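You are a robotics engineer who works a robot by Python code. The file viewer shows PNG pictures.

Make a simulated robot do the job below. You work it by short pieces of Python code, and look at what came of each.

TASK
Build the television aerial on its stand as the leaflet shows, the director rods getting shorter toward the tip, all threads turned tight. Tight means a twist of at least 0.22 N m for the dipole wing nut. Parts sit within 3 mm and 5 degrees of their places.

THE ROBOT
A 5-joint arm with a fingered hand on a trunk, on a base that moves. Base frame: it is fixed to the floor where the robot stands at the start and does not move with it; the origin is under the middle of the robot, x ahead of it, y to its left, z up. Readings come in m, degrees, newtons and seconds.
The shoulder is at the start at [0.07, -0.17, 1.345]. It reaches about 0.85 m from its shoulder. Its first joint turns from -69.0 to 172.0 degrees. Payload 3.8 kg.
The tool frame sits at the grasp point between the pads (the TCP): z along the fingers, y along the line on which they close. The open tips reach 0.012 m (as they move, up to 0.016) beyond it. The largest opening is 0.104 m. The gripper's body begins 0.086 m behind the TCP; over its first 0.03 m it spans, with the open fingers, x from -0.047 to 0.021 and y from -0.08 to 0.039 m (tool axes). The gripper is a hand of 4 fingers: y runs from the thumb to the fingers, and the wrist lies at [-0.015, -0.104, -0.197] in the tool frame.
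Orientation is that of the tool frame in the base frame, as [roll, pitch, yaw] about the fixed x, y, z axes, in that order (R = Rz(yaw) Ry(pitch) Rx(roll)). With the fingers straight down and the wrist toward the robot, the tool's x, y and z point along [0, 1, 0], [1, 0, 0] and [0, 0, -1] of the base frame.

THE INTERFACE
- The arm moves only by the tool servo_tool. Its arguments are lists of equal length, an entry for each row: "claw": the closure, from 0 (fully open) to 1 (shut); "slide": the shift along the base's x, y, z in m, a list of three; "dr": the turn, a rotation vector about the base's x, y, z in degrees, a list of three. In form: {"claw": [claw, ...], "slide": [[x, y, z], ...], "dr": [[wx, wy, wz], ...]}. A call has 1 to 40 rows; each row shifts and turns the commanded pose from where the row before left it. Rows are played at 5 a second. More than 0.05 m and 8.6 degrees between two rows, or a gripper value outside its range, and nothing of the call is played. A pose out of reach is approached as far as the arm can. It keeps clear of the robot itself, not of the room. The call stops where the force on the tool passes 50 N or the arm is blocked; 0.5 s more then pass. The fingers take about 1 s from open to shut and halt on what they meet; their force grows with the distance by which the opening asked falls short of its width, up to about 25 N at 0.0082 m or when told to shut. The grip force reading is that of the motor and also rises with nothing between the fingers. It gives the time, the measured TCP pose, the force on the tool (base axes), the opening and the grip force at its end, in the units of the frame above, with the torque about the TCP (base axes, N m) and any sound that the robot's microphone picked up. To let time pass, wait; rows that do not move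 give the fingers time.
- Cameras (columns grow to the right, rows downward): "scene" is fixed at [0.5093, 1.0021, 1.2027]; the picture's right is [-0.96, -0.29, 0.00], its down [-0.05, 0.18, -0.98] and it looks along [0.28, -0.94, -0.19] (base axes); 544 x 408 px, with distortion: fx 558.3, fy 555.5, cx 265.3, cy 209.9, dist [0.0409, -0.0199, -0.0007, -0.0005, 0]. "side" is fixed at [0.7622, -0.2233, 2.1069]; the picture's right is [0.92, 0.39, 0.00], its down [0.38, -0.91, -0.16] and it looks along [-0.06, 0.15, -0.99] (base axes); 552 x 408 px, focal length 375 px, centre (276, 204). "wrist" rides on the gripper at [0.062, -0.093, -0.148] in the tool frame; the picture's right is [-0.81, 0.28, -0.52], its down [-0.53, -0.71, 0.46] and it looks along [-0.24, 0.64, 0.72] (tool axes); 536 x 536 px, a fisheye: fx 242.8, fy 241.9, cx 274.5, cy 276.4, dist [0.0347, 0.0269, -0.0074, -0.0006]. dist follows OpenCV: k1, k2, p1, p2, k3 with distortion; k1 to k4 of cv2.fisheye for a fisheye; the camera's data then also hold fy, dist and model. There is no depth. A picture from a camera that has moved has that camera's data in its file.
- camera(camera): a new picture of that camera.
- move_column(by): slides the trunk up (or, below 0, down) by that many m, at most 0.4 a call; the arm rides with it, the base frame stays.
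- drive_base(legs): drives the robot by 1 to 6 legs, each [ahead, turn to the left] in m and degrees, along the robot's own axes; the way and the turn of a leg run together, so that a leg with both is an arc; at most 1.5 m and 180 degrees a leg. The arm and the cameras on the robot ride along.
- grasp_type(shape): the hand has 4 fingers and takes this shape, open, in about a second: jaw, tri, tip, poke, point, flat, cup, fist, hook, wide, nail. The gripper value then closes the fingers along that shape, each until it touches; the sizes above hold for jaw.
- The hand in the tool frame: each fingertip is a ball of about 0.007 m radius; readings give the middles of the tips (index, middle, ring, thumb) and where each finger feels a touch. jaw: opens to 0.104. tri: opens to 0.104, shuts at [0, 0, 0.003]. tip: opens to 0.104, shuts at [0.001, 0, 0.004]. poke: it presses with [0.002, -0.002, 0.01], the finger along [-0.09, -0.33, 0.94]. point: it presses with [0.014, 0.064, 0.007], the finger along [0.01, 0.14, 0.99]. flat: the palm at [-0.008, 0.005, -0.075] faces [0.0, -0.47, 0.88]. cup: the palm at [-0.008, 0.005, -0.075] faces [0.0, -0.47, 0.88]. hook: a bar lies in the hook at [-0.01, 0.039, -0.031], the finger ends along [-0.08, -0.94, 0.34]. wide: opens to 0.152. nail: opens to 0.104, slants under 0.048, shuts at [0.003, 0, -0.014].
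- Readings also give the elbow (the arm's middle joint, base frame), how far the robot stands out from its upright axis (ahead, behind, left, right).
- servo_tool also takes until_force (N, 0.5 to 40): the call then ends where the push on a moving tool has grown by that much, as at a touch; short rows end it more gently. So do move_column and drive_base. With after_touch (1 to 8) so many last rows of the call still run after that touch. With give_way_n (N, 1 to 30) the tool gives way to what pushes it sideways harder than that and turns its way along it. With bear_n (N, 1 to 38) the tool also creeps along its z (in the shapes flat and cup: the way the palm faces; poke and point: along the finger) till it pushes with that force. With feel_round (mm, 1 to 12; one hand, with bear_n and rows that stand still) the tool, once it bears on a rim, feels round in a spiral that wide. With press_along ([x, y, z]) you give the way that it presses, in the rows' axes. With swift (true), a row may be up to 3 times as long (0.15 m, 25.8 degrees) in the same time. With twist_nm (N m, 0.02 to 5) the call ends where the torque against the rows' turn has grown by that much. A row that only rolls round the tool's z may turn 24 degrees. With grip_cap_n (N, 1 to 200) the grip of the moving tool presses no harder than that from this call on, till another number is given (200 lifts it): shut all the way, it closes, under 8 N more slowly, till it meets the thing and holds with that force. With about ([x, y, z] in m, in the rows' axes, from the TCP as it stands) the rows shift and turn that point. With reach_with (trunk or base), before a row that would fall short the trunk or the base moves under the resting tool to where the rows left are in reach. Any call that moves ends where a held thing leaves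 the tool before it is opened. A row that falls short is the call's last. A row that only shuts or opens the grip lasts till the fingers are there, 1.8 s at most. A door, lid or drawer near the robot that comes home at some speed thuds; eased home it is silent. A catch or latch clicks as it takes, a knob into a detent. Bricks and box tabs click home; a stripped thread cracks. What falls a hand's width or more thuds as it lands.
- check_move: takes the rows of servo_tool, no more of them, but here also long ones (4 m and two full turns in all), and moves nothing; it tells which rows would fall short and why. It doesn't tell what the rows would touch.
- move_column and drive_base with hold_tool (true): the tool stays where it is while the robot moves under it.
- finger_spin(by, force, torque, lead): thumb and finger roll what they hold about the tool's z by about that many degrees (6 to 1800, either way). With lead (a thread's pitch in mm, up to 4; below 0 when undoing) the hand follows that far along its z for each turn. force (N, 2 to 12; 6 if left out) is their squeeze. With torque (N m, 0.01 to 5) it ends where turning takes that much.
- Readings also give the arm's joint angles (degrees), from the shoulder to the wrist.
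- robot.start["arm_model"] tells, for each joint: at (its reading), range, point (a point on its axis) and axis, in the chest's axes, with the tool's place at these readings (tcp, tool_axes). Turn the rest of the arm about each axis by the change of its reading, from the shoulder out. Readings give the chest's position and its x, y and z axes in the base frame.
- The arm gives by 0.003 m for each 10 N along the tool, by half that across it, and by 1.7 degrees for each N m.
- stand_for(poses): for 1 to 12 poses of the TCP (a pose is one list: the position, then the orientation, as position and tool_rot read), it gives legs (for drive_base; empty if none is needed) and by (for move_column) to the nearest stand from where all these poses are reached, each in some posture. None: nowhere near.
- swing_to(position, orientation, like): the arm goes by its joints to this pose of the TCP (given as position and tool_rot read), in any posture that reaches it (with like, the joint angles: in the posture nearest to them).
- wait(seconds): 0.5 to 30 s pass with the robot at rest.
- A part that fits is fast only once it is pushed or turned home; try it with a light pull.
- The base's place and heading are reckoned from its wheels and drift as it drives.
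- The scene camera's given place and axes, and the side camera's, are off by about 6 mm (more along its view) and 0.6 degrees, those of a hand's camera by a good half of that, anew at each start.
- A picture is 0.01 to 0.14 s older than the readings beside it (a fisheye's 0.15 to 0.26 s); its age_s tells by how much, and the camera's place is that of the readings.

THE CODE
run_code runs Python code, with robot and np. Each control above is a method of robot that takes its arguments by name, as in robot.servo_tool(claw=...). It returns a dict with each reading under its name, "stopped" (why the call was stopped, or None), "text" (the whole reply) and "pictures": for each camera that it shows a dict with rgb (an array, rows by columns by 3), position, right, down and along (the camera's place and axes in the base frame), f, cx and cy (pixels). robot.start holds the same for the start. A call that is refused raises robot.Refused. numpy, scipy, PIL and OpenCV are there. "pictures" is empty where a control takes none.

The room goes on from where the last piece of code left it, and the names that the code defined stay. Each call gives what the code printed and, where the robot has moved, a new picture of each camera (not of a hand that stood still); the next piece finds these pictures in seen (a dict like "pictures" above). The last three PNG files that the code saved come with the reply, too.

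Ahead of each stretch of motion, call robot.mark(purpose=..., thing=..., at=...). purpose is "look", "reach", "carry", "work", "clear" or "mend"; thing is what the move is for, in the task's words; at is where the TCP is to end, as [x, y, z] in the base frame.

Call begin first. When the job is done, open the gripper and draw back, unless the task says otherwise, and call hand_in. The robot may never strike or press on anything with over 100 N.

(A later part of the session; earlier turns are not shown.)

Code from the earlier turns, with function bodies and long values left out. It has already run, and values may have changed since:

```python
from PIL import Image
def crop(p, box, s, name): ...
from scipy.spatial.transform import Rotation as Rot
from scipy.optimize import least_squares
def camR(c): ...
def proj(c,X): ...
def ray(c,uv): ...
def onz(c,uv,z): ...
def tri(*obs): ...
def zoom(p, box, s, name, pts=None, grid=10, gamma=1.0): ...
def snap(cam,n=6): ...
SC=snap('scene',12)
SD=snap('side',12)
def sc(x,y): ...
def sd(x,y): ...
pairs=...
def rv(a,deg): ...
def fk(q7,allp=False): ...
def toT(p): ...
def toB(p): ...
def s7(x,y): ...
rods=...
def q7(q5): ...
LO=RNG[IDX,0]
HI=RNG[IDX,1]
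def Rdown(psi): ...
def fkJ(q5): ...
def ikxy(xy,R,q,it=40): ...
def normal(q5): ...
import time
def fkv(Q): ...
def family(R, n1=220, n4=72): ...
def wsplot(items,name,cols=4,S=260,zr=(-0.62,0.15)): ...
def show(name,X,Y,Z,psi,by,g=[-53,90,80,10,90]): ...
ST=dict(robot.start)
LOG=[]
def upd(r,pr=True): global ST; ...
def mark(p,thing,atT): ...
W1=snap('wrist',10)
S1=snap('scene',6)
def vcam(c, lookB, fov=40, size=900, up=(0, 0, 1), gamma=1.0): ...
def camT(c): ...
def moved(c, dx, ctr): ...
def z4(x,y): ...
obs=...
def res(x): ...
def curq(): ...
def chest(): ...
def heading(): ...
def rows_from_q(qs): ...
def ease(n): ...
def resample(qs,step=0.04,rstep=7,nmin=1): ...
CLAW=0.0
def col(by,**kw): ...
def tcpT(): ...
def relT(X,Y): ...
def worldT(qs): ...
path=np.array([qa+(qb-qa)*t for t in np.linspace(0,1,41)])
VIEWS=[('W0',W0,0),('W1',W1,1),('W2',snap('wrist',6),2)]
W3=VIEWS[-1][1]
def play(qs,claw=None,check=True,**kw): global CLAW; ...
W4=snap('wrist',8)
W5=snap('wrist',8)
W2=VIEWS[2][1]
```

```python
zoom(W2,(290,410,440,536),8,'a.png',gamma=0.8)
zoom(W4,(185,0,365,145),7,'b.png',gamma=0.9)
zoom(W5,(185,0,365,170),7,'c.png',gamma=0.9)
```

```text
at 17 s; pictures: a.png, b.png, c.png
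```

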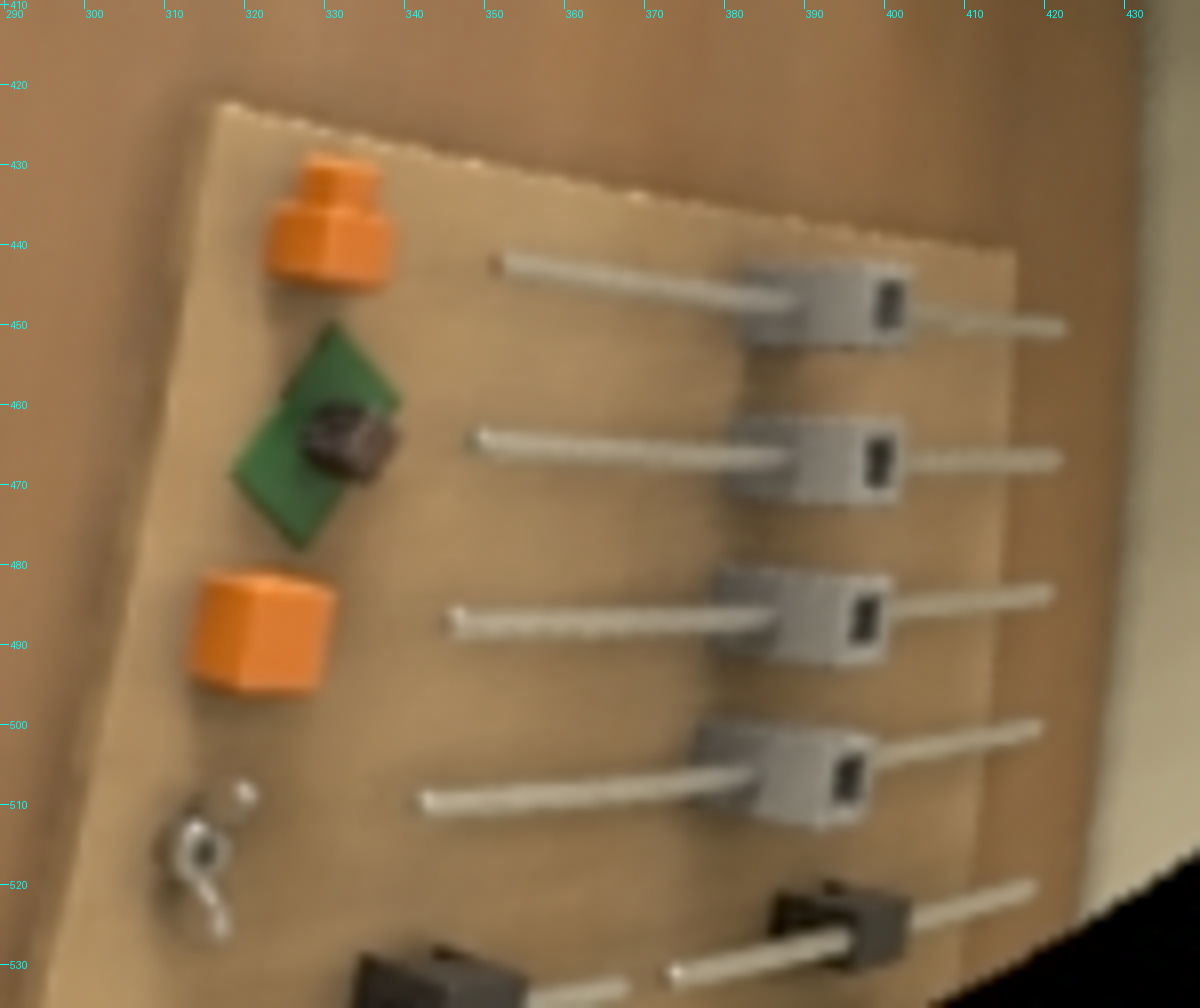

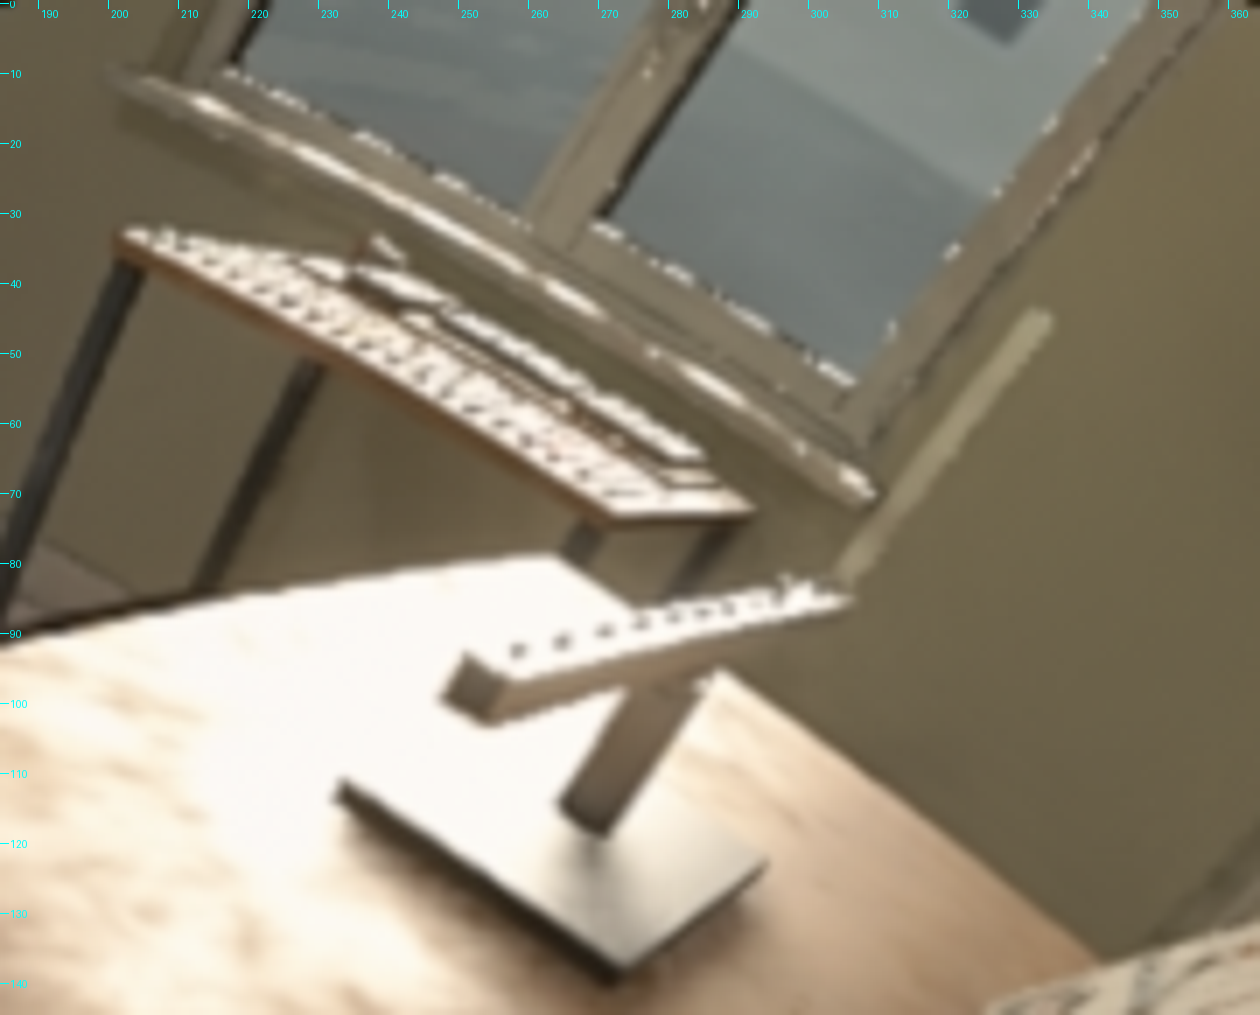

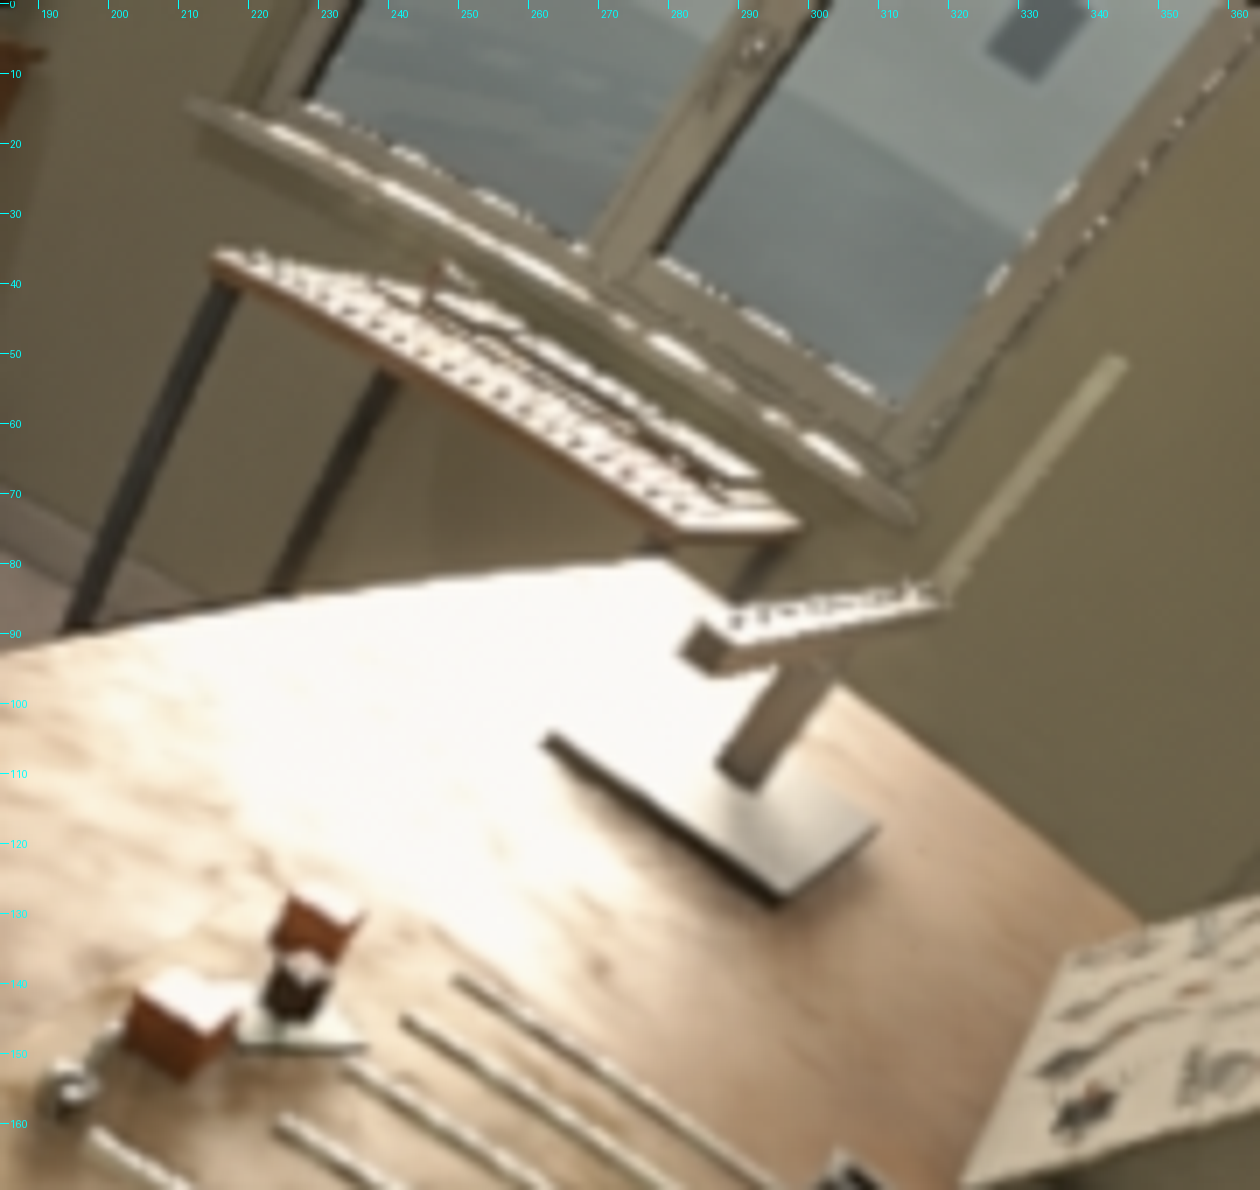

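```python
OBS={}
def add(view,box,s,d):
    for k,(x,y) in d.items(): OBS.setdefault(view,{})[k]=np.array((box[0]+x/s-.5,box[1]+y/s-.5))
add('W3',(30,265),5,dict(bd1=(443,54),pl1a=(458,119),pl1b=(526,157),pl1d=(422,166),pcbB=(486,271),pcbC=(540,376),pcbD=(385,459),pcbA=(324,351),capA=(262,417),capB=(350,472),capC=(299,558),capD=(208,501),nut=(161,682),r1L=(637,244),r2L=(553,398),r3L=(464,565),r4L=(378,741),aL=(157,900),aR=(647,1110),eL=(733,1141),bR=(788,1347)))
add('W3',(195,55),7,dict(p8=(308,791),p7=(381,727),p6=(446,671),p5=(501,626),p4=(548,586),p3=(592,553),p2=(626,526),p1=(658,500),stud2=(696,470),standC=(124,801),standD=(492,1058),standB=(680,787),posttop=(1031,81),tc2=(424,319)))
add('W3',(160,335),6,dict(r1R=(1029,364),r2R=(1002,523),r3R=(970,691),r4R=(933,864),eR=(902,1077),bd3=(1008,290),r3h=(480,556),r4h=(414,773),r2h=(546,350)))
add('W4',(30,230),4,dict(bL=(174,37),bR=(693,353),cL=(66,159),cR=(479,422),dR=(508,646),eL=(680,187),fL=(803,415),gL=(594,488),gR=(1103,711),hL=(607,693),hR=(1076,857),hs=(568,900),hl=(455,1203),bxA=(463,943),bxB=(658,1007),bxD=(414,1072)))
add('W4',(95,135),6,dict(r1L=(620,188),r2L=(544,257),r3L=(453,341),r4L=(346,439),aL=(94,518),aR=(544,792),nut=(128,406),capA=(281,229),capB=(350,275),capC=(290,318),capD=(216,274),pcbA=(325,234),pcbC=(519,288),pcbD=(367,311),r1h=(1076,405),r2h=(1034,493),r3h=(981,598),r4h=(919,724),pl1b=(534,113),pl1d=(441,108)))
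add('W4',(185,0),7,dict(p8=(518,651),p7=(562,641),p6=(604,632),p5=(640,624),standC=(343,779),standD=(626,966),standB=(768,860),posttop=(1043,313),tc2=(554,553),far1=(1010,47),far2=(858,386),far3=(616,514)))
add('W5',(185,0),7,dict(standC=(551,731),standD=(787,893),standB=(880,824),posttop=(1120,357),tc2=(664,558),far1=(1035,84),far2=(896,408),far3=(684,528),r1L=(456,979),r2L=(402,1020),r4L=(277,1124),aL=(91,1135)))
add('W5',(100,260),5,dict(hl=(627,671),bd4=(1075,946),dR=(718,54),hL=(808,111),bxA=(683,316),bxB=(858,411),bxD=(628,445)))
add('W5',(0,150),4,dict(aR=(1018,190),bL=(693,73),bR=(1082,324),cL=(622,135),cR=(944,337),dL=(559,222),eL=(1061,221),gL=(1027,392),lidA=(266,440),lidB=(442,562),lidC=(339,712),lidD=(153,570),bd2=(75,603)))
add('W2',(290,410),8,dict(bd1=(219,103),bd3=(1016,251),r1L=(503,263),r2L=(478,438),r3L=(453,620),r4L=(423,802),r1R=(1066,328),r2R=(1062,459),r3R=(1053,594),r4R=(1042,727),eL=(672,975),eR=(1036,887),aR=(628,987),r1h=(888,305),r2h=(879,461),r3h=(865,620),r4h=(848,777),pcbB=(334,317),pcbC=(403,401),pcbA=(230,472),pcbD=(300,552),nut=(204,852)))
for k,(a,b) in rods.items(): add('SD',(175,215),7,{k+'L':a,k+'R':b})
add('SD',(175,215),7,dict(hs=(595,973),hl=(495,1119),pcbA=(601,215),pcbB=(679,178),pcbC=(699,228),pcbD=(622,265),lidA=(194,805),lidB=(288,877),lidC=(232,958),lidD=(135,884),bd1=(661,58),bd2=(90,886),bd3=(1246,456),r1h=(982,334),r2h=(934,406),r3h=(886,477),r4h=(837,551),capA=(575,245),capB=(610,270),capC=(582,311),capD=(545,285)))
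add('SD',(290,40),7,dict(standD=(380,977)))
for k in ['standA','standB','standC','stud1','stud2','posttop']+['p%d'%i for i in range(1,9)]:
    OBS.setdefault('SC',{})[k]=np.array(pairs[k][0]); OBS['SD'][k]=np.array(pairs[k][1])
OBS['SD']['tc2']=np.array((374.,27.))
add('SC',(190,190),6,dict(bd1=(888,578),bd2=(1243,293),bd3=(75,445),r1L=(727,472),r2L=(769,444),r3L=(810,419),r4L=(850,396),r1R=(121,381),r2R=(175,359),r3R=(228,337),r4R=(276,317),aL=(952,370),bL=(1026,352),cL=(1055,329),eR=(326,288),fR=(378,268),gR=(422,250),hR=(461,232),aR=(721,339),bR=(668,305),cR=(787,296)))
for k,u in obs: OBS.setdefault('W1',{})[k]=u
CAMS={'SC':(camT(SC),None),'SD':(camT(SD),None)}
for n,c,e in VIEWS[1:]: CAMS[n]=(camT(c),e)
def pert(c,d):  # d: shift in world (3), rotvec in world deg (3), about camera
    R=Rot.from_rotvec(np.radians(d[3:])).as_matrix(); o=dict(c); o['position']=c['position']+d[:3]
    for k in ('right','down','along'): o[k]=R@c[k]
    return o
def mount(c,m):
    Rc=camR(c).T; return pert(c,np.r_[Rc@m[:3],Rc@m[3:]])
from scipy.sparse import lil_matrix
def BA(OBS,CAMS,fixed_epoch=2,verbose=True):
    names=sorted({k for v in OBS.values() for k in v}); names=[k for k in names if sum(k in v for v in OBS.values())>=2]
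    views=list(OBS); eps=sorted({CAMS[v][1] for v in views if CAMS[v][1] not in (None,fixed_epoch)})
    X0=np.array([tri(*[(CAMS[v][0],OBS[v][k]) for v in views if k in OBS[v]])[0] for k in names])
    nv=len(views); o1=6*nv; o2=o1+3; o3=o2+3*len(eps)
    def cams(x):
        out={}
        for i,v in enumerate(views):
            c,e=CAMS[v]
            if e is not None:
                c=mount(c,np.r_[0,0,0,x[o1:o2]])
                if e in eps: j=o2+3*eps.index(e); c=moved(c,np.r_[x[j]*1e-3,x[j+1]*1e-3,0,x[j+2]],c['position']*[1,1,0])
            out[v]=pert(c,x[6*i:6*i+6]*[1e-3,1e-3,1e-3,1,1,1])
        return out
    ids={v:[i for i,k in enumerate(names) if k in OBS[v]] for v in views}
    UV={v:np.array([OBS[v][names[i]] for i in ids[v]]) for v in views}
    def res(x):
        C=cams(x); X=x[o3:].reshape(-1,3)*1e-3; r=[]
        for v in views: r.append(((proj(C[v],X[ids[v]])-UV[v])/0.3).ravel())
        for i,v in enumerate(views): r.append(x[6*i:6*i+6]/([12]*3+[1.0]*3 if CAMS[v][1] is None else [1.0]*3+[0.2]*3))
        r.append(x[o1:o2]/0.4); r.append(x[o2:o3]/np.tile([10,10,1],len(eps)))
        return np.concatenate(r)
    s=least_squares(res,np.r_[np.zeros(o3)+1e-6,X0.ravel()*1e3],loss='soft_l1',f_scale=1.5,x_scale='jac',max_nfev=40)
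    C=cams(s.x); X=dict(zip(names,s.x[o3:].reshape(-1,3)*1e-3))
    if verbose:
        for i,v in enumerate(views):
            e=proj(C[v],[X[names[j]] for j in ids[v]])-UV[v]; n=np.linalg.norm(e,axis=1)
            print(v,np.round(s.x[6*i:6*i+6],2),'rms %.2f'%np.sqrt((n**2).mean()),[(names[ids[v][j]],round(n[j],1)) for j in np.where(n>0.8)[0]])
        print('mount',s.x[o1:o2],'epochs',s.x[o2:o3])
    return C,X,s.x[o1:o2]
t0=time.time(); CB,XB,MROT=BA(OBS,CAMS); print(time.time()-t0)
for k,v in XB.items(): print(k,np.round(v*1000,1),end='; ')
```

```text
W3 [-0.17  0.92  0.15 -0.03  0.03  0.06] rms 0.25 []
W4 [-0.09  1.52  0.36 -0.15 -0.02 -0.12] rms 0.23 []
W5 [-0.37 -2.08 -0.46 -0.03 -0.11 -0.01] rms 0.36 [('r1L', np.float64(1.0)), ('r2L', np.float64(0.8))]
W2 [ 0.65 -0.68  0.19  0.11 -0.09 -0.06] rms 0.31 []
SD [ 7.08  2.23 10.12  0.03  0.13  0.63] rms 0.35 [('lidA', np.float64(0.8))]
SC [-5.71 -0.63  7.94  0.27 -0.21  0.37] rms 0.25 []
W1 [ 0.02 -0.03 -0.37  0.11  0.17  0.02] rms 0.23 []
mount [-0.2304  0.4007  0.2808] epochs [ 1.9802 -2.6272  0.3988]
17.27103018760681
aL [ 748.9 -105.8  859.5]; aR [848.7 -97.5 860.9]; bL [ 735.9 -149.   859.3]; bR [ 894.7 -136.4  860.3]; bd1 [689.4  83.4 836.3]; bd2 [ 725.7 -385.6  834.8]; bd3 [1026.5  108.5  839.6]; bxA [ 912.2 -282.1  860.3]; bxB [ 955.5 -278.5  859.3]; bxD [ 914.4 -311.9  860.7]; cL [ 740.8 -191.1  859.5]; cR [ 860.1 -181.   859.8]; capA [715.  -14.2 853.8]; capB [736.4 -13.  853.3]; capC [737.3 -34.  853.8]; capD [715.3 -35.3 852.6]; dL [ 753.  -232.3  860.4]; dR [ 891.7 -220.9  859.2]; eL [867.5 -96.9 860.1]; eR [1037.3  -84.   861.8]; fL [ 927.2 -134.   859.6]; fR [1037.8 -125.5  862.2]; far1 [-335.6 4499.3 1727.9]; far2 [ 160.5 3102.3  913.9]; far3 [ 304.1 1783.   717.6]; gL [ 890.7 -179.2  859.7]; gR [1040.7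 -168.2  860.8]; hL [ 916.  -219.1  858.8]; hR [1045.1 -209.8  861.6]; hl [ 938.7 -345.1  839.2]; hs [ 932.5 -266.6  839.2]; lidA [ 737.9 -327.1  845.7]; lidB [ 793.6 -323.1  846.2]; lidC [ 797.9 -365.5  846.7]; lidD [ 741.8 -368.5  846.9]; nut [725.5 -71.8 845.1]; p1 [731.  522.6 950.3]; p2 [731.4 484.  949.7]; p3 [731.6 446.2 949.9]; p4 [731.8 408.6 949.5]; p5 [732.3 371.1 949.4]; p6 [732.8 332.2 949.2]; p7 [733.5 293.4 949.1]; p8 [734.1 255.5 949.5]; pcbA [713.5   6.9 838.7]; pcbB [732.9  44.4 838.2]; pcbC [757.7  30.4 839.3]; pcbD [738.4  -5.6 838.5]; pl1b [728.6  65.8 860.3]; pl1d [710.   50.8 856.4]; posttop [ 728.2  686.5 1119.3]; r1L [761.   64.  857.9]; r1R [1021.    83.3  860.7]; r1h [890.1  73.6 877.6]; r2L [764.3  24.2 857.4]; r2R [1024.2   43.6  860.5]; r2h [893.5  33.5 877.6]; r3L [767.5 -15.9 857.8]; r3R [1027.2    3.6  860.4]; r3h [896.4  -6.5 877.3]; r4L [770.2 -55.7 857.4]; r4R [1030.6  -36.4  859.8]; r4h [899.6 -46.5 877.3]; standA [666.  582.9 842.1]; standB [795.  584.5 842.6]; standC [669.2 365.  841.5]; standD [797.2 364.4 844. ]; stud1 [730.1 642.3 951.8]; stud2 [730.5 564.2 953.8]; tc2 [531.5 906.1 834.2];
at 17 s; pictures: none, as the robot has not moved
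```

```python
LEVEL=[[k+s for k in 'abcdefgh' for s in 'LR'],['r%d%s'%(i,s) for i in range(1,5) for s in 'LR'],['r%dh'%i for i in range(1,5)],['bd1','bd2','bd3'],['p%d'%i for i in range(1,9)],['standA','standB','standC','standD'],['lidA','lidB','lidC','lidD'],['pcbA','pcbB','pcbC','pcbD'],['capA','capB','capC','capD'],['bxA','bxB','bxD'],['hs','hl']]
def BA(OBS,CAMS,fixed_epoch=2,verbose=True,X00=None):
    names=sorted({k for v in OBS.values() for k in v}); names=[k for k in names if sum(k in v for v in OBS.values())>=2]
    views=list(OBS); eps=sorted({CAMS[v][1] for v in views if CAMS[v][1] not in (None,fixed_epoch)})
    X0=np.array([X00[k] if X00 and k in X00 else tri(*[(CAMS[v][0],OBS[v][k]) for v in views if k in OBS[v]])[0] for k in names])
    nv=len(views); o1=6*nv; o2=o1+3; o3=o2+3*len(eps)
    LV=[[names.index(k) for k in g if k in names] for g in LEVEL]
    def cams(x):
        out={}
        for i,v in enumerate(views):
            c,e=CAMS[v]
            if e is not None:
                c=mount(c,np.r_[0,0,0,x[o1:o2]])
                if e in eps: j=o2+3*eps.index(e); c=moved(c,np.r_[x[j]*1e-3,x[j+1]*1e-3,0,x[j+2]],c['position']*[1,1,0])
            out[v]=pert(c,x[6*i:6*i+6]*[1e-3,1e-3,1e-3,1,1,1])
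        return out
    ids={v:[i for i,k in enumerate(names) if k in OBS[v]] for v in views}
    UV={v:np.array([OBS[v][names[i]] for i in ids[v]]) for v in views}
    def res(x):
        C=cams(x); X=x[o3:].reshape(-1,3)*1e-3; r=[]
        for v in views: r.append(((proj(C[v],X[ids[v]])-UV[v])/0.25).ravel())
        for i,v in enumerate(views): r.append(x[6*i:6*i+6]/([10]*3+[0.8]*3 if CAMS[v][1] is None else [1.5]*3+[0.25]*3))
        r.append(x[o1:o2]/0.4); r.append(x[o2:o3]/np.tile([10,10,1],len(eps)))
        for g in LV: r.append((X[g,2]-X[g,2].mean())/0.0002)
        return np.concatenate(r)
    s=least_squares(res,np.r_[np.zeros(o3)+1e-6,X0.ravel()*1e3],loss='soft_l1',f_scale=2,x_scale='jac',max_nfev=40)
    C=cams(s.x); X=dict(zip(names,s.x[o3:].reshape(-1,3)*1e-3))
    if verbose:
        for i,v in enumerate(views):
            e=proj(C[v],[X[names[j]] for j in ids[v]])-UV[v]; n=np.linalg.norm(e,axis=1)
            print(v,np.round(s.x[6*i:6*i+6],2),'rms %.2f'%np.sqrt((n**2).mean()),[(names[ids[v][j]],round(float(n[j]),1)) for j in np.where(n>0.8)[0]])
        print('mount',s.x[o1:o2],'epochs',s.x[o2:o3])
    return C,X,s.x[o1:o2]
CB,XB,MROT=BA(OBS,CAMS,X00=XB)
for k,v in XB.items(): print(k,np.round(v*1000,1),end='; ')
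print()
for k in list('abcdefgh')+['r1','r2','r3','r4']:
    d=XB[k+'R']-XB[k+'L']; print(k,np.round((XB[k+'R']+XB[k+'L'])*500,1),'%.1f %.2f'%(1000*np.linalg.norm(d),np.degrees(np.arctan2(d[1],d[0]))))
```

```text
W3 [-0.09  1.34 -0.68 -0.07  0.1   0.04] rms 0.26 []
W4 [-0.28  1.8  -0.16 -0.22 -0.   -0.15] rms 0.24 []
W5 [-1.12 -2.02 -0.36 -0.06 -0.23 -0.03] rms 0.41 [('r1L', 1.0), ('r2L', 1.0)]
W2 [ 1.43 -1.24  1.62  0.15 -0.03 -0.05] rms 0.33 []
SD [11.74  4.86 10.3  -0.11  0.43  0.67] rms 0.36 [('lidA', 0.8)]
SC [-6.6   0.79  7.63  0.06  0.27  0.43] rms 0.24 []
W1 [ 0.04 -0.07 -0.62  0.18  0.23  0.03] rms 0.21 []
mount [-0.2035  0.029   0.4284] epochs [ 1.8858 -3.1459  0.5251]
aL [ 747.  -106.4  859.1]; aR [846.9 -98.  859.3]; bL [ 734.  -149.6  859.1]; bR [ 892.9 -136.8  859. ]; bd1 [687.1  82.7 835.8]; bd2 [ 724.  -386.5  835.8]; bd3 [1024.8  108.4  835.8]; bxA [ 910.5 -282.7  859.6]; bxB [ 953.5 -279.1  859.5]; bxD [ 912.9 -312.5  859.7]; cL [ 738.8 -191.7  859.1]; cR [ 858.3 -181.6  859. ]; capA [712.8 -14.7 852.9]; capB [734.4 -13.6 852.8]; capC [735.2 -34.6 852.8]; capD [713.5 -36.  852.7]; dL [ 750.6 -232.3  859.1]; dR [ 890.  -221.6  859. ]; eL [865.6 -97.3 859. ]; eR [1035.6  -84.3  859. ]; fL [ 925.3 -134.9  859. ]; fR [1036.4 -126.1  859.1]; far1 [-407.2 4781.5 1753.5]; far2 [ 150.6 3127.8  903.6]; far3 [ 299.4 1782.9  712.5]; gL [ 888.9 -179.9  859.1]; gR [1039.  -168.7  859. ]; hL [ 914.1 -219.9  859. ]; hR [1043.9 -210.3  859.1]; hl [ 936.9 -345.8  838.8]; hs [ 930.6 -267.2  838.8]; lidA [ 736.4 -327.9  846.4]; lidB [ 791.9 -323.9  846.4]; lidC [ 796.  -366.3  846.5]; lidD [ 739.6 -369.2  846.5]; nut [723.5 -72.4 844.7]; p1 [729.1 523.  947.6]; p2 [729.4 484.4 947.4]; p3 [729.8 446.6 947.5]; p4 [730.  408.9 947.5]; p5 [730.5 371.4 947.5]; p6 [731.1 332.3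 947.4]; p7 [731.9 293.4 947.4]; p8 [732.4 255.8 947.6]; pcbA [711.3   6.2 838.1]; pcbB [730.7  43.6 838. ]; pcbC [755.5  29.9 838.1]; pcbD [736.3  -6.3 838. ]; pl1b [726.5  65.3 859.4]; pl1d [707.9  50.3 855.7]; posttop [ 727.1  688.1 1116.3]; r1L [758.9  63.5 856.9]; r1R [1019.5   83.2  856.9]; r1h [888.3  73.3 875.6]; r2L [762.3  23.6 856.8]; r2R [1022.7   43.4  856.9]; r2h [891.7  33.2 875.6]; r3L [765.5 -16.4 856.9]; r3R [1025.7    3.4  856.9]; r3h [894.6  -6.9 875.6]; r4L [768.3 -56.2 856.8]; r4R [1028.9  -36.7  856.8]; r4h [897.8 -46.9 875.6]; standA [663.2 582.9 839.8]; standB [792.1 584.9 839.6]; standC [666.6 364.6 839.8]; standD [794.7 366.1 839.9]; stud1 [728.1 642.9 948.8]; stud2 [728.6 564.7 951.1]; tc2 [528.  907.1 831.1]; 
a [ 797.  -102.2  859.2] 100.3 4.84
b [ 813.4 -143.2  859.1] 159.4 4.60
c [ 798.5 -186.6  859.1] 119.9 4.84
d [ 820.3 -226.9  859.1] 139.7 4.39
e [950.6 -90.8 859. ] 170.5 4.38
f [ 980.8 -130.5  859.1] 111.4 4.53
g [ 963.9 -174.3  859. ] 150.5 4.28
h [ 979.  -215.1  859. ] 130.2 4.26
r1 [889.2  73.4 856.9] 261.4 4.34
r2 [892.5  33.5 856.8] 261.1 4.36
r3 [895.6  -6.5 856.9] 261.0 4.35
r4 [898.6 -46.5 856.8] 261.4 4.30
at 17 s; pictures: none, as the robot has not moved
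```

```python
def Rtool(rot): return Rot.from_euler('xyz',rot,degrees=True).as_matrix()
# camera in tool frame from readings
ms=[]
sts={'W1':LOG[1],'W2':LOG[2],'W3':LOG[4],'W4':LOG[5],'W5':LOG[6],'W0':robot.start}
for n,c,e in VIEWS:
    s=sts[n]; R=Rtool(s['tool_rot']); ms.append((R.T@(c['position']-s['position']),camR(c)@R)); print(n,np.round(ms[-1][0]*1000,1),np.round(np.degrees((Rot.from_matrix(ms[-1][1])*Rot.from_matrix(ms[0][1]).inv()).as_rotvec()),2))
CP0=np.mean([m[0] for m in ms],0); CR0=Rot.from_matrix([m[1] for m in ms]).mean().as_matrix(); print(CP0,CR0)
CR=(CR0.T@Rot.from_rotvec(np.radians(MROT)).as_matrix()).T; CP=CP0.copy()
def toolcam():
    d={k:W5[k] for k in ('f','fy','cx','cy','dist','model')}; d.update(position=CP,right=CR[0],down=CR[1],along=CR[2]); return d
def tool_of(c):  # tool pose from camera pose
    R=camR(c).T@CR; return c['position']-R@CP,R
def ballpts(c,X,r=0.007,n=24):
    d=X-c['position']; d/=np.linalg.norm(d); a=np.cross(d,[0.1,0.2,1]); a/=np.linalg.norm(a); b=np.cross(d,a)
    t=np.linspace(0,2*np.pi,n,endpoint=False); return proj(c,X+r*(np.outer(np.cos(t),a)+np.outer(np.sin(t),b)))
ims=[]
for W,s in [(W1,sts['W1']),(W5,sts['W5'])]:
    ims.append(zoom(W,(225,225,325,420),6,None,pts=np.vstack([ballpts(toolcam(),np.array(f)) for f in s['fingertips']]),gamma=0.7))
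def hcat(ims,name):
    im=Image.new('RGB',(sum(i.width for i in ims),max(i.height for i in ims))); x=0
    for i in ims: im.paste(i,(x,0)); x+=i.width
    im.save(name)
hcat(ims,'a.png')
p,R=tool_of(CB['W1'])
zoom(S1,(270,200,390,320),9,'b.png',pts=np.vstack([ballpts(CB['SC'],p+R@np.array(f)) for f in sts['W1']['fingertips']]))
S5=snap('scene',6); p,R=tool_of(CB['W5'])
zoom(S5,(290,170,350,245),14,'c.png',pts=np.vstack([ballpts(CB['SC'],p+R@np.array(f),n=12) for f in sts['W5']['fingertips']]))
```

```text
W0 [  64.6  -93.7 -146.8] [0. 0. 0.]
W1 [  62.4  -92.6 -148.9] [-0.05  0.16 -0.02]
W2 [  62.3  -91.  -148.2] [ 0.04  0.09 -0.21]
W3 [  62.2  -93.  -148.2] [-0.01 -0.17 -0.16]
W4 [  64.4  -91.2 -147. ] [-0.06 -0.09 -0.07]
W5 [  63.6  -91.4 -148.2] [-0.02  0.05 -0.16]
[ 0.0633 -0.0922 -0.1479] [[-0.8109  0.2754 -0.5164]
 [-0.5329 -0.7123  0.4568]
 [-0.242   0.6456  0.7243]]
at 17 s; pictures: a.png, b.png, c.png
```

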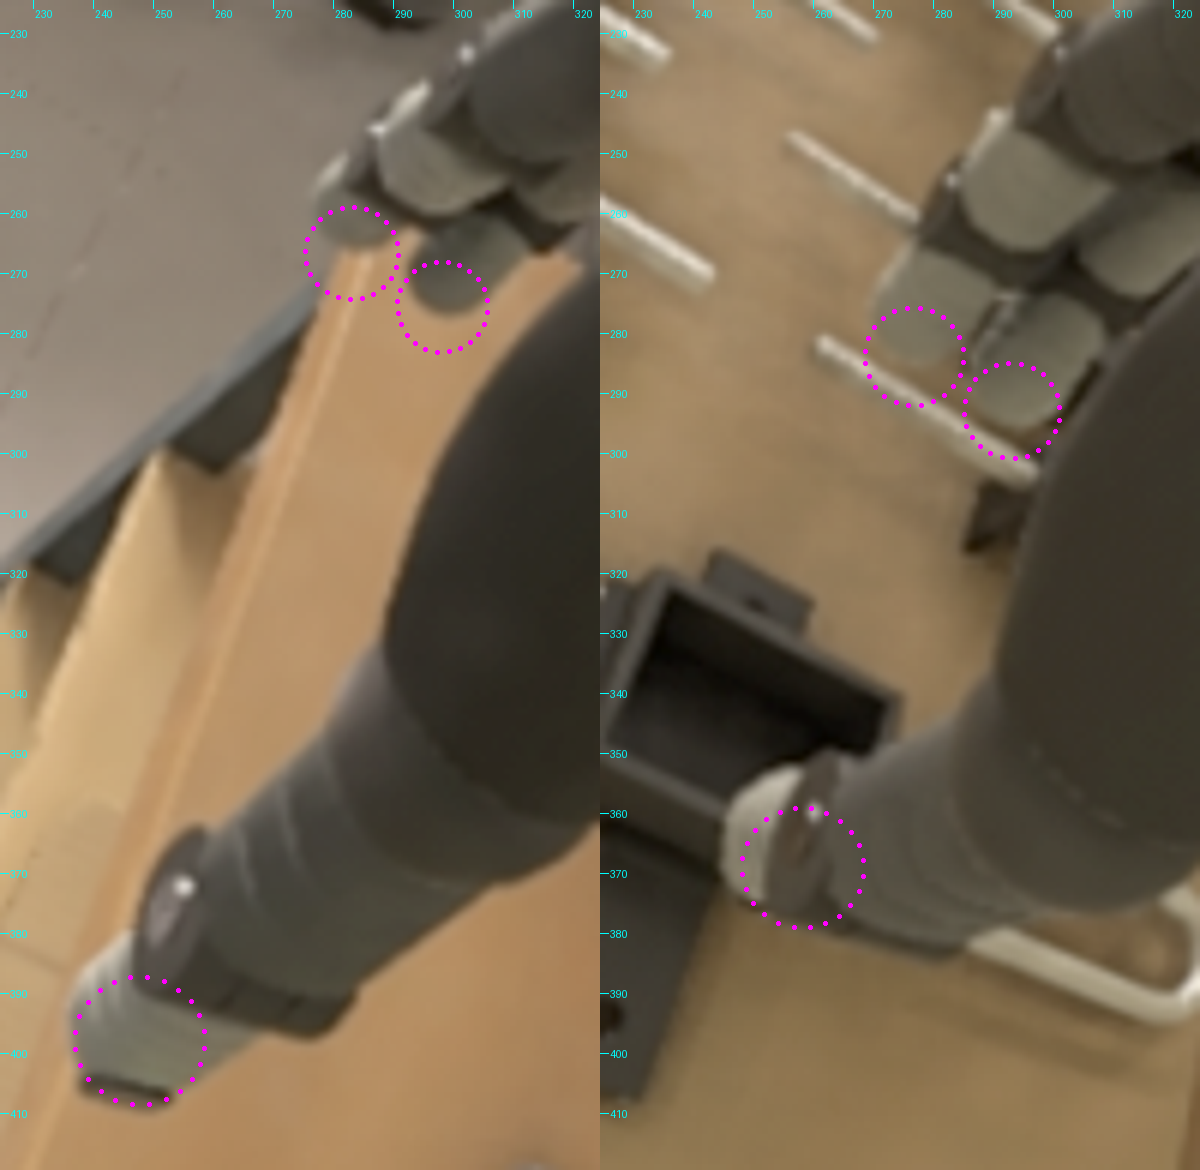

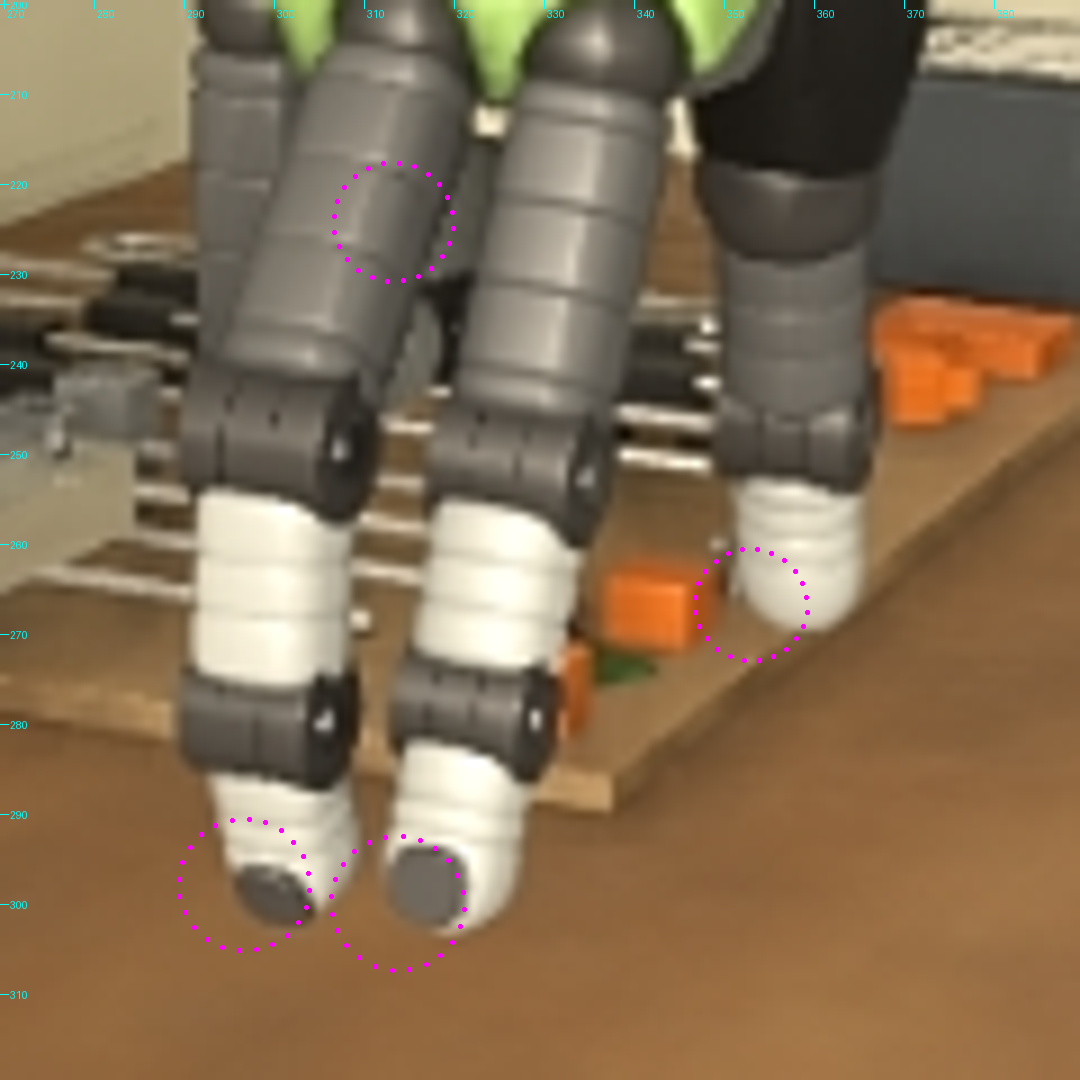

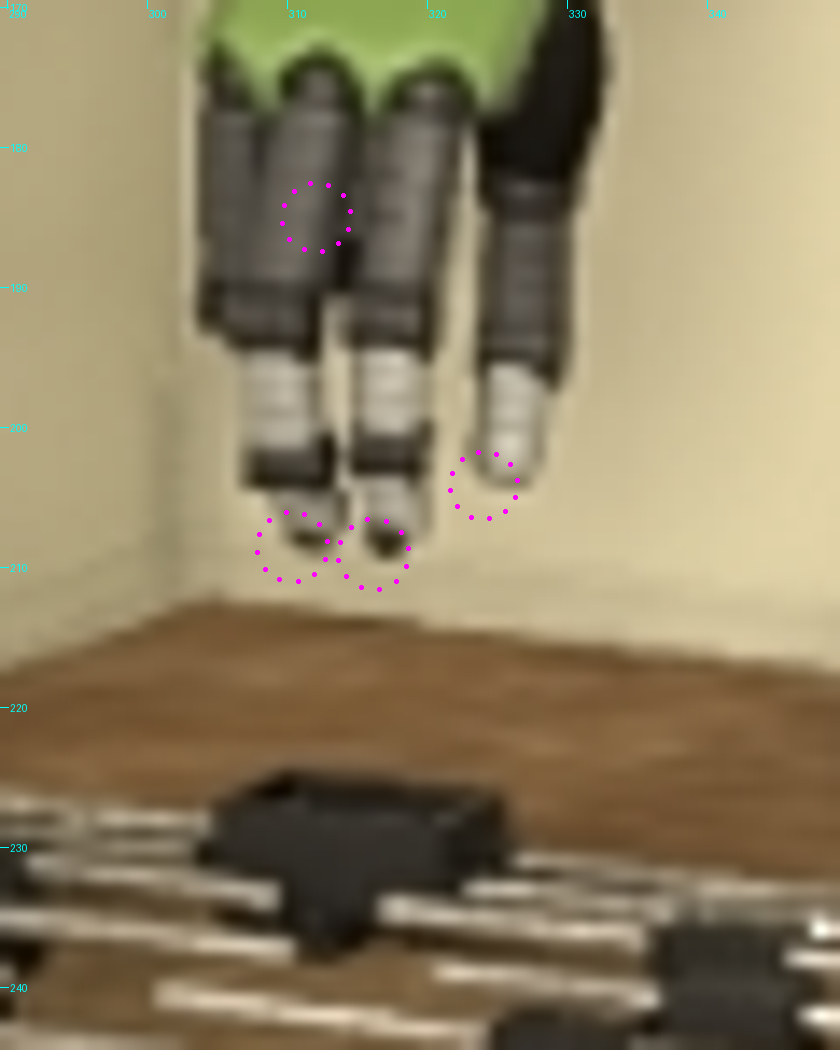

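```python
def zz(box,s,x,y): return np.array((box[0]+x/s-.5,box[1]+y/s-.5))
f1=np.array(sts['W1']['fingertips'])[[0,1,3]]; f5=np.array(sts['W5']['fingertips'])[[0,1,3]]
ow=[(f1,[zz((225,225),6,*u) for u in [(360,205),(456,270),(134,1040)]]),(f5,[zz((225,225),6,*u) for u in [(320,320),(423,380),(183,840)]])]
os_=[('W1',f1,[zz((270,200),9,*u) for u in [(455,868),(293,850),(802,572)]]),('W5',f5,[zz((290,170),14,*u) for u in [(393,520),(312,515),(512,452)]])]
def res(x):
    global CP
    CP=x*1e-3; r=[]
    for f,u in ow: r.append((proj(toolcam(),f)-u).ravel()*0.8)
    for (n,f,u),w in zip(os_,(1,2)):
        p,R=tool_of(CB[n]); r.append((proj(CB['SC'],p+f@R.T)-u).ravel()*w)
    return np.concatenate(r)
s=least_squares(res,CP0*1e3); print(s.x,np.round(s.fun,1)); CP=s.x*1e-3
for n in ['W1','W2','W3','W4','W5']:
    p,R=tool_of(CB[n]); print(n,np.round((p-toT(sts[n]['position']))*1000,1))
```

```text
[  58.5383  -91.8432 -141.3987] [-1.4  1.5 -1.8  0.4 -1.  -2.1 -1.3  0.1 -1.6 -0.4  1.4  0.6 -1.6 -1.8
 -0.8 -1.8 -1.4 -1.3  0.6  0.6  0.5  0.3 -0.8  0.7]
W1 [-3.7 -3.1  6.8]
W2 [-2.4 -0.3  8.4]
W3 [-3.6  0.1  6.2]
W4 [-5.7  1.7  5.3]
W5 [-5.6 -2.1  6.5]
at 17 s; pictures: none, as the robot has not moved
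```

```python
QC=path[-1].copy()
def psi_of(R): return np.degrees(np.arctan2(R[1,1],R[0,1]))
def tilt_of(R): return np.degrees(np.arcsin(R[:2,2]))   # lean of tool z toward +X', +Y'
def plan_to(xy,Rrel,n=24,q=None):
    q=QC.copy() if q is None else np.array(q); p0,R0=fk(q7(q)); w=Rot.from_matrix(Rrel@R0.T).as_rotvec(); qs=[q]
    for t in np.linspace(0,1,n+1)[1:]:
        q,z=ikxy(p0[:2]+(np.array(xy)-p0[:2])*t,Rot.from_rotvec(w*t).as_matrix()@R0,q)
        if q is None or (q<LO+1).any() or (q>HI-1).any(): raise RuntimeError('no ik at %.2f %s'%(t,q))
        qs.append(q)
    return np.array(qs),z-p0[2]
def go(qs,claw=None,step=0.04,nmin=1,**kw):
    global QC
    rs=resample(qs,step=step,nmin=nmin); r=play(rs,claw=claw,**kw)
    QC=rs[-1].copy() if r['stopped'] is None else curq()
    d=curq()-QC
    if np.abs(d).max()>0.5: print('joints off plan',d)
    return r
def plan_nudge(dX,dY,dpsi=0,hd=None):
    h=heading() if hd is None else hd
    p0,R0=fk(q7(QC)); d=rv([0,0,1],-h)@np.array([dX,dY,0])
    return plan_to(p0[:2]+d[:2],rv([0,0,1],dpsi)@R0 if dpsi else R0,n=8)
p,R=tool_of(CB['W5']); print(p,psi_of(R),tilt_of(R))
qs,dz=plan_nudge(0.9332-p[0]-0.001,-0.2958-p[1]-0.001,94.5-psi_of(R)); print(qs[-1],dz)
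mark('reach','dipole',[0.937,-0.295,0.848])
go(qs,claw=0.44,nmin=2)
col(0.8545-(p[2]+dz),until_force=4)
W6=snap('wrist',8); zoom(W6,(190,260,370,440),6,'a.png',gamma=0.6)
S6=snap('scene',6); zoom(S6,(285,200,350,250),14,'b.png')
```

```text
[ 0.9193 -0.299   0.9307] 93.59232077614648 [-0.0318 -0.0867]
[-54.1584  64.3758  20.1453  72.381   61.3477] 0.025468437269162647
t 17.9 stop: None | T [ 0.9381 -0.2949  0.9509] rot [179.9, -0.2, 169.5] F [-0.6, 0.3, -0.2] tq [-0.03, 0.02, -0.04] gap 0.0575 gf 0.0
t 23.6 stop: the force on the tool changed by as much as was asked; the commanded pose is now the measured one | T [ 0.9384 -0.2945  0.866 ] rot [179.8, -0.3, 169.6] F [-0.6, 0.5, -0.3] tq [0.01, 0.0, 0.02] gap 0.0576 gf 0.0
at 24 s; pictures: scene, wrist, side, a.png, b.png
```

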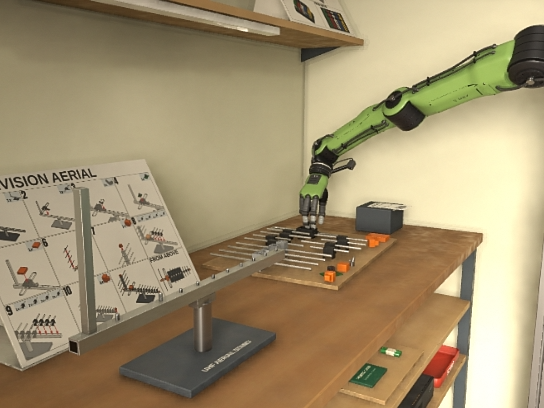

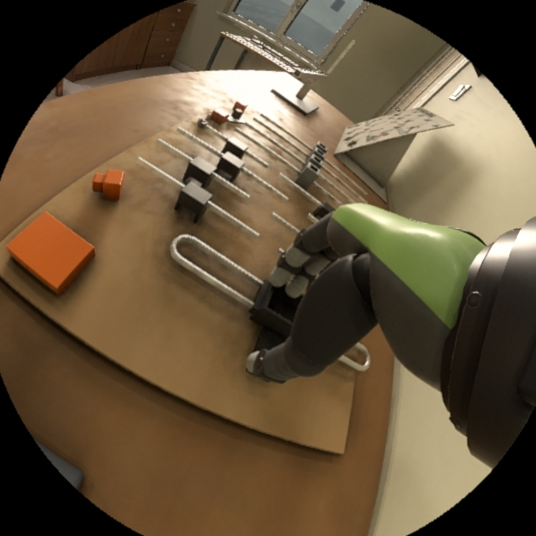

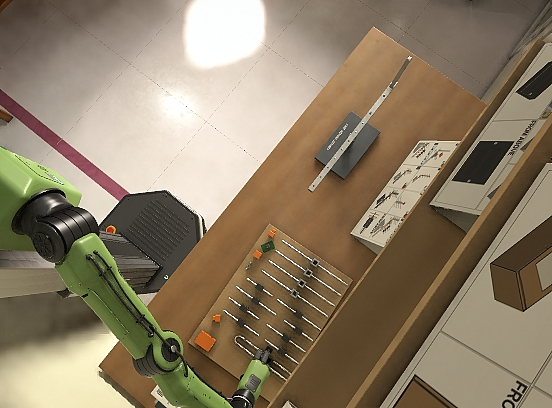

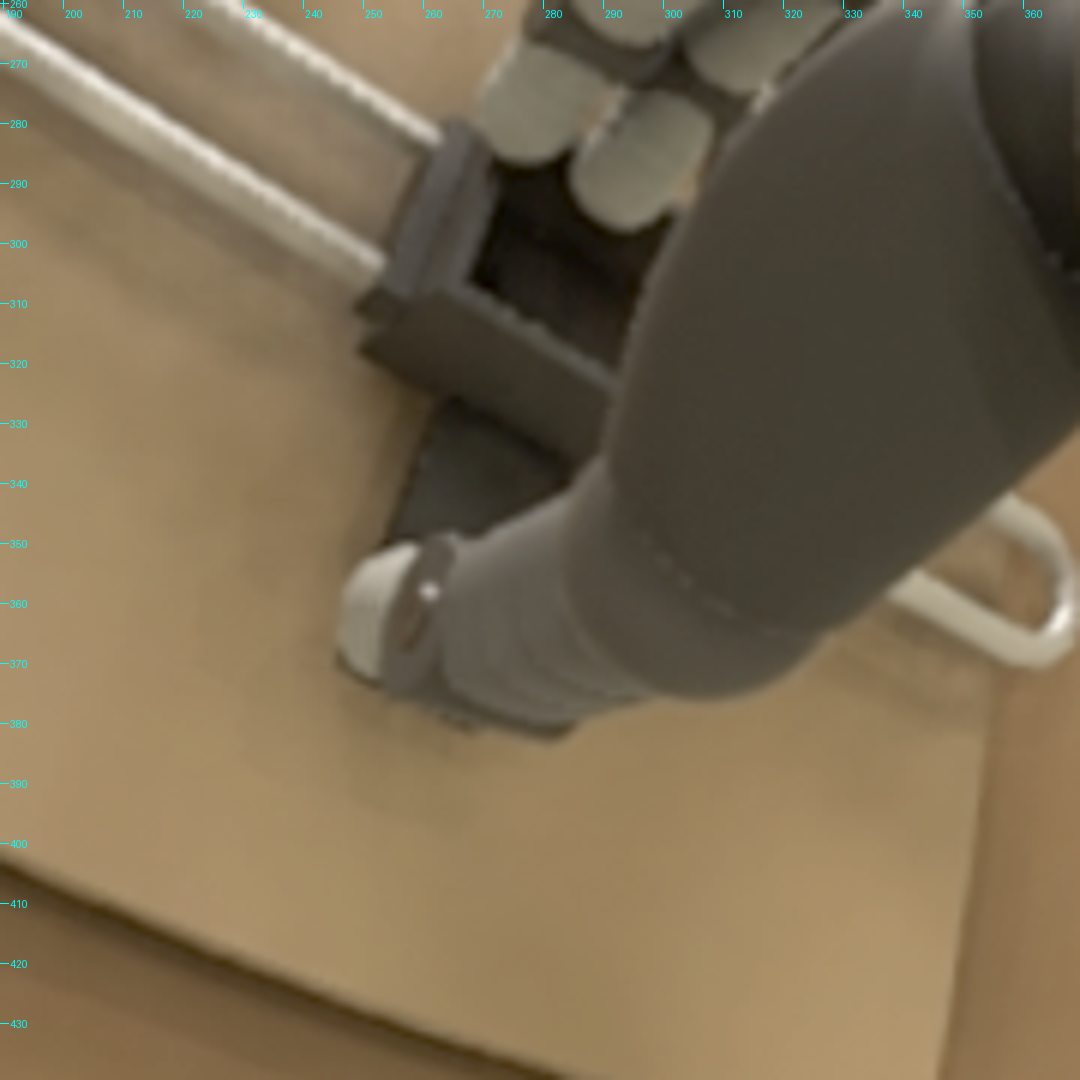

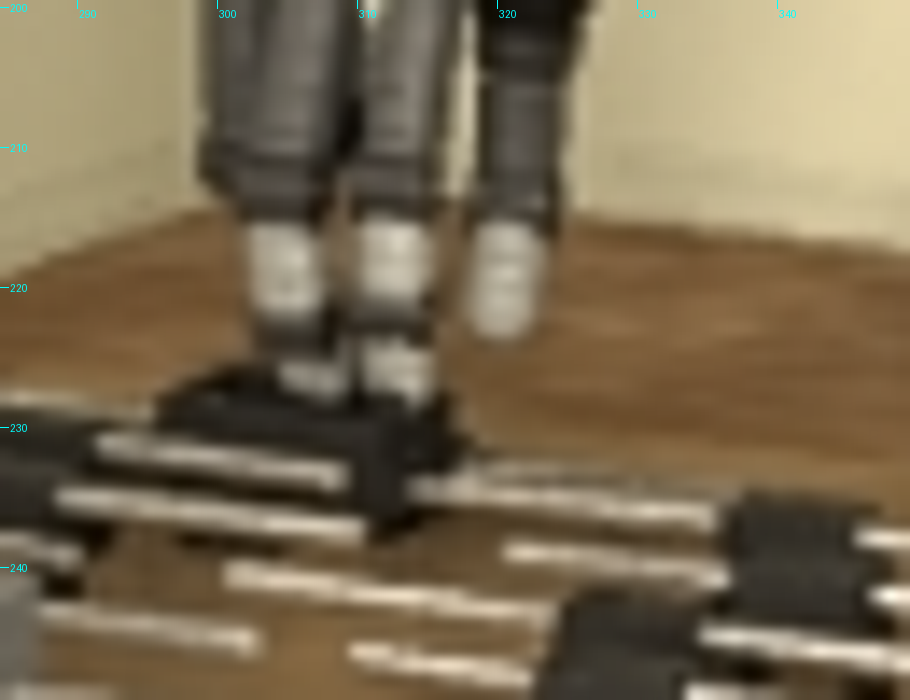

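```python
print(LOG[-1]['text'])
D6=snap('side',8)
hcat([zoom(SD,(210,325,300,400),7,None,gamma=0.7),zoom(D6,(210,325,300,400),7,None,gamma=0.7)],'a.png')
c6=mount(camT(W6),np.r_[0,0,0,MROT])
zoom(W6,(0,90,400,470),3,'b.png',pts=proj(c6,[v for k,v in XB.items()]),gamma=0.7,grid=20)
hcat([zoom(SC,(270,215,360,250),7,None,gamma=0.6),zoom(S6,(270,215,360,250),7,None,gamma=0.6)],'c.png')
```

```text
clock: 23.6
position: [0.8289, -0.5294, 0.866]
tool_rot: [179.8, -0.3, 169.6]
contact_force: [-0.6, 0.5, -0.3]
ft_torque: [0.01, 0.0, 0.02]
finger_gap: 0.0576
gripper_force: 0.0
shape: tri
fingertips: [[0.0079, 0.0358, 0.004], [-0.0095, 0.0361, 0.0035], [-0.0254, -0.007, -0.0554], [0.0005, -0.0364, 0.0039]]
touch: [[0.0082, 0.0374, 0.0114], -, -, -]
joint angles: [-54.1, 64.5, 0.0, 19.7, 0.0, 73.2, 61.6]
elbow: [0.5982, -0.522, 1.1882]
trunk travel left (down, up): [-0.752, 0.188]
robot x, y, heading: [0.1428, -0.3691, 75.8]
stands out: [0.272, 0.272, 0.309, 0.777]
chest position: [0.1445, -0.37, 1.2971]
chest axes: [[0.2488, 0.9686, 0.0001], [-0.9686, 0.2488, 0.0002], [0.0002, -0.0001, 1.0]]
stopped: the force on the tool changed by as much as was asked; the commanded pose is now the measured one
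at 24 s; pictures: a.png, b.png, c.png
```

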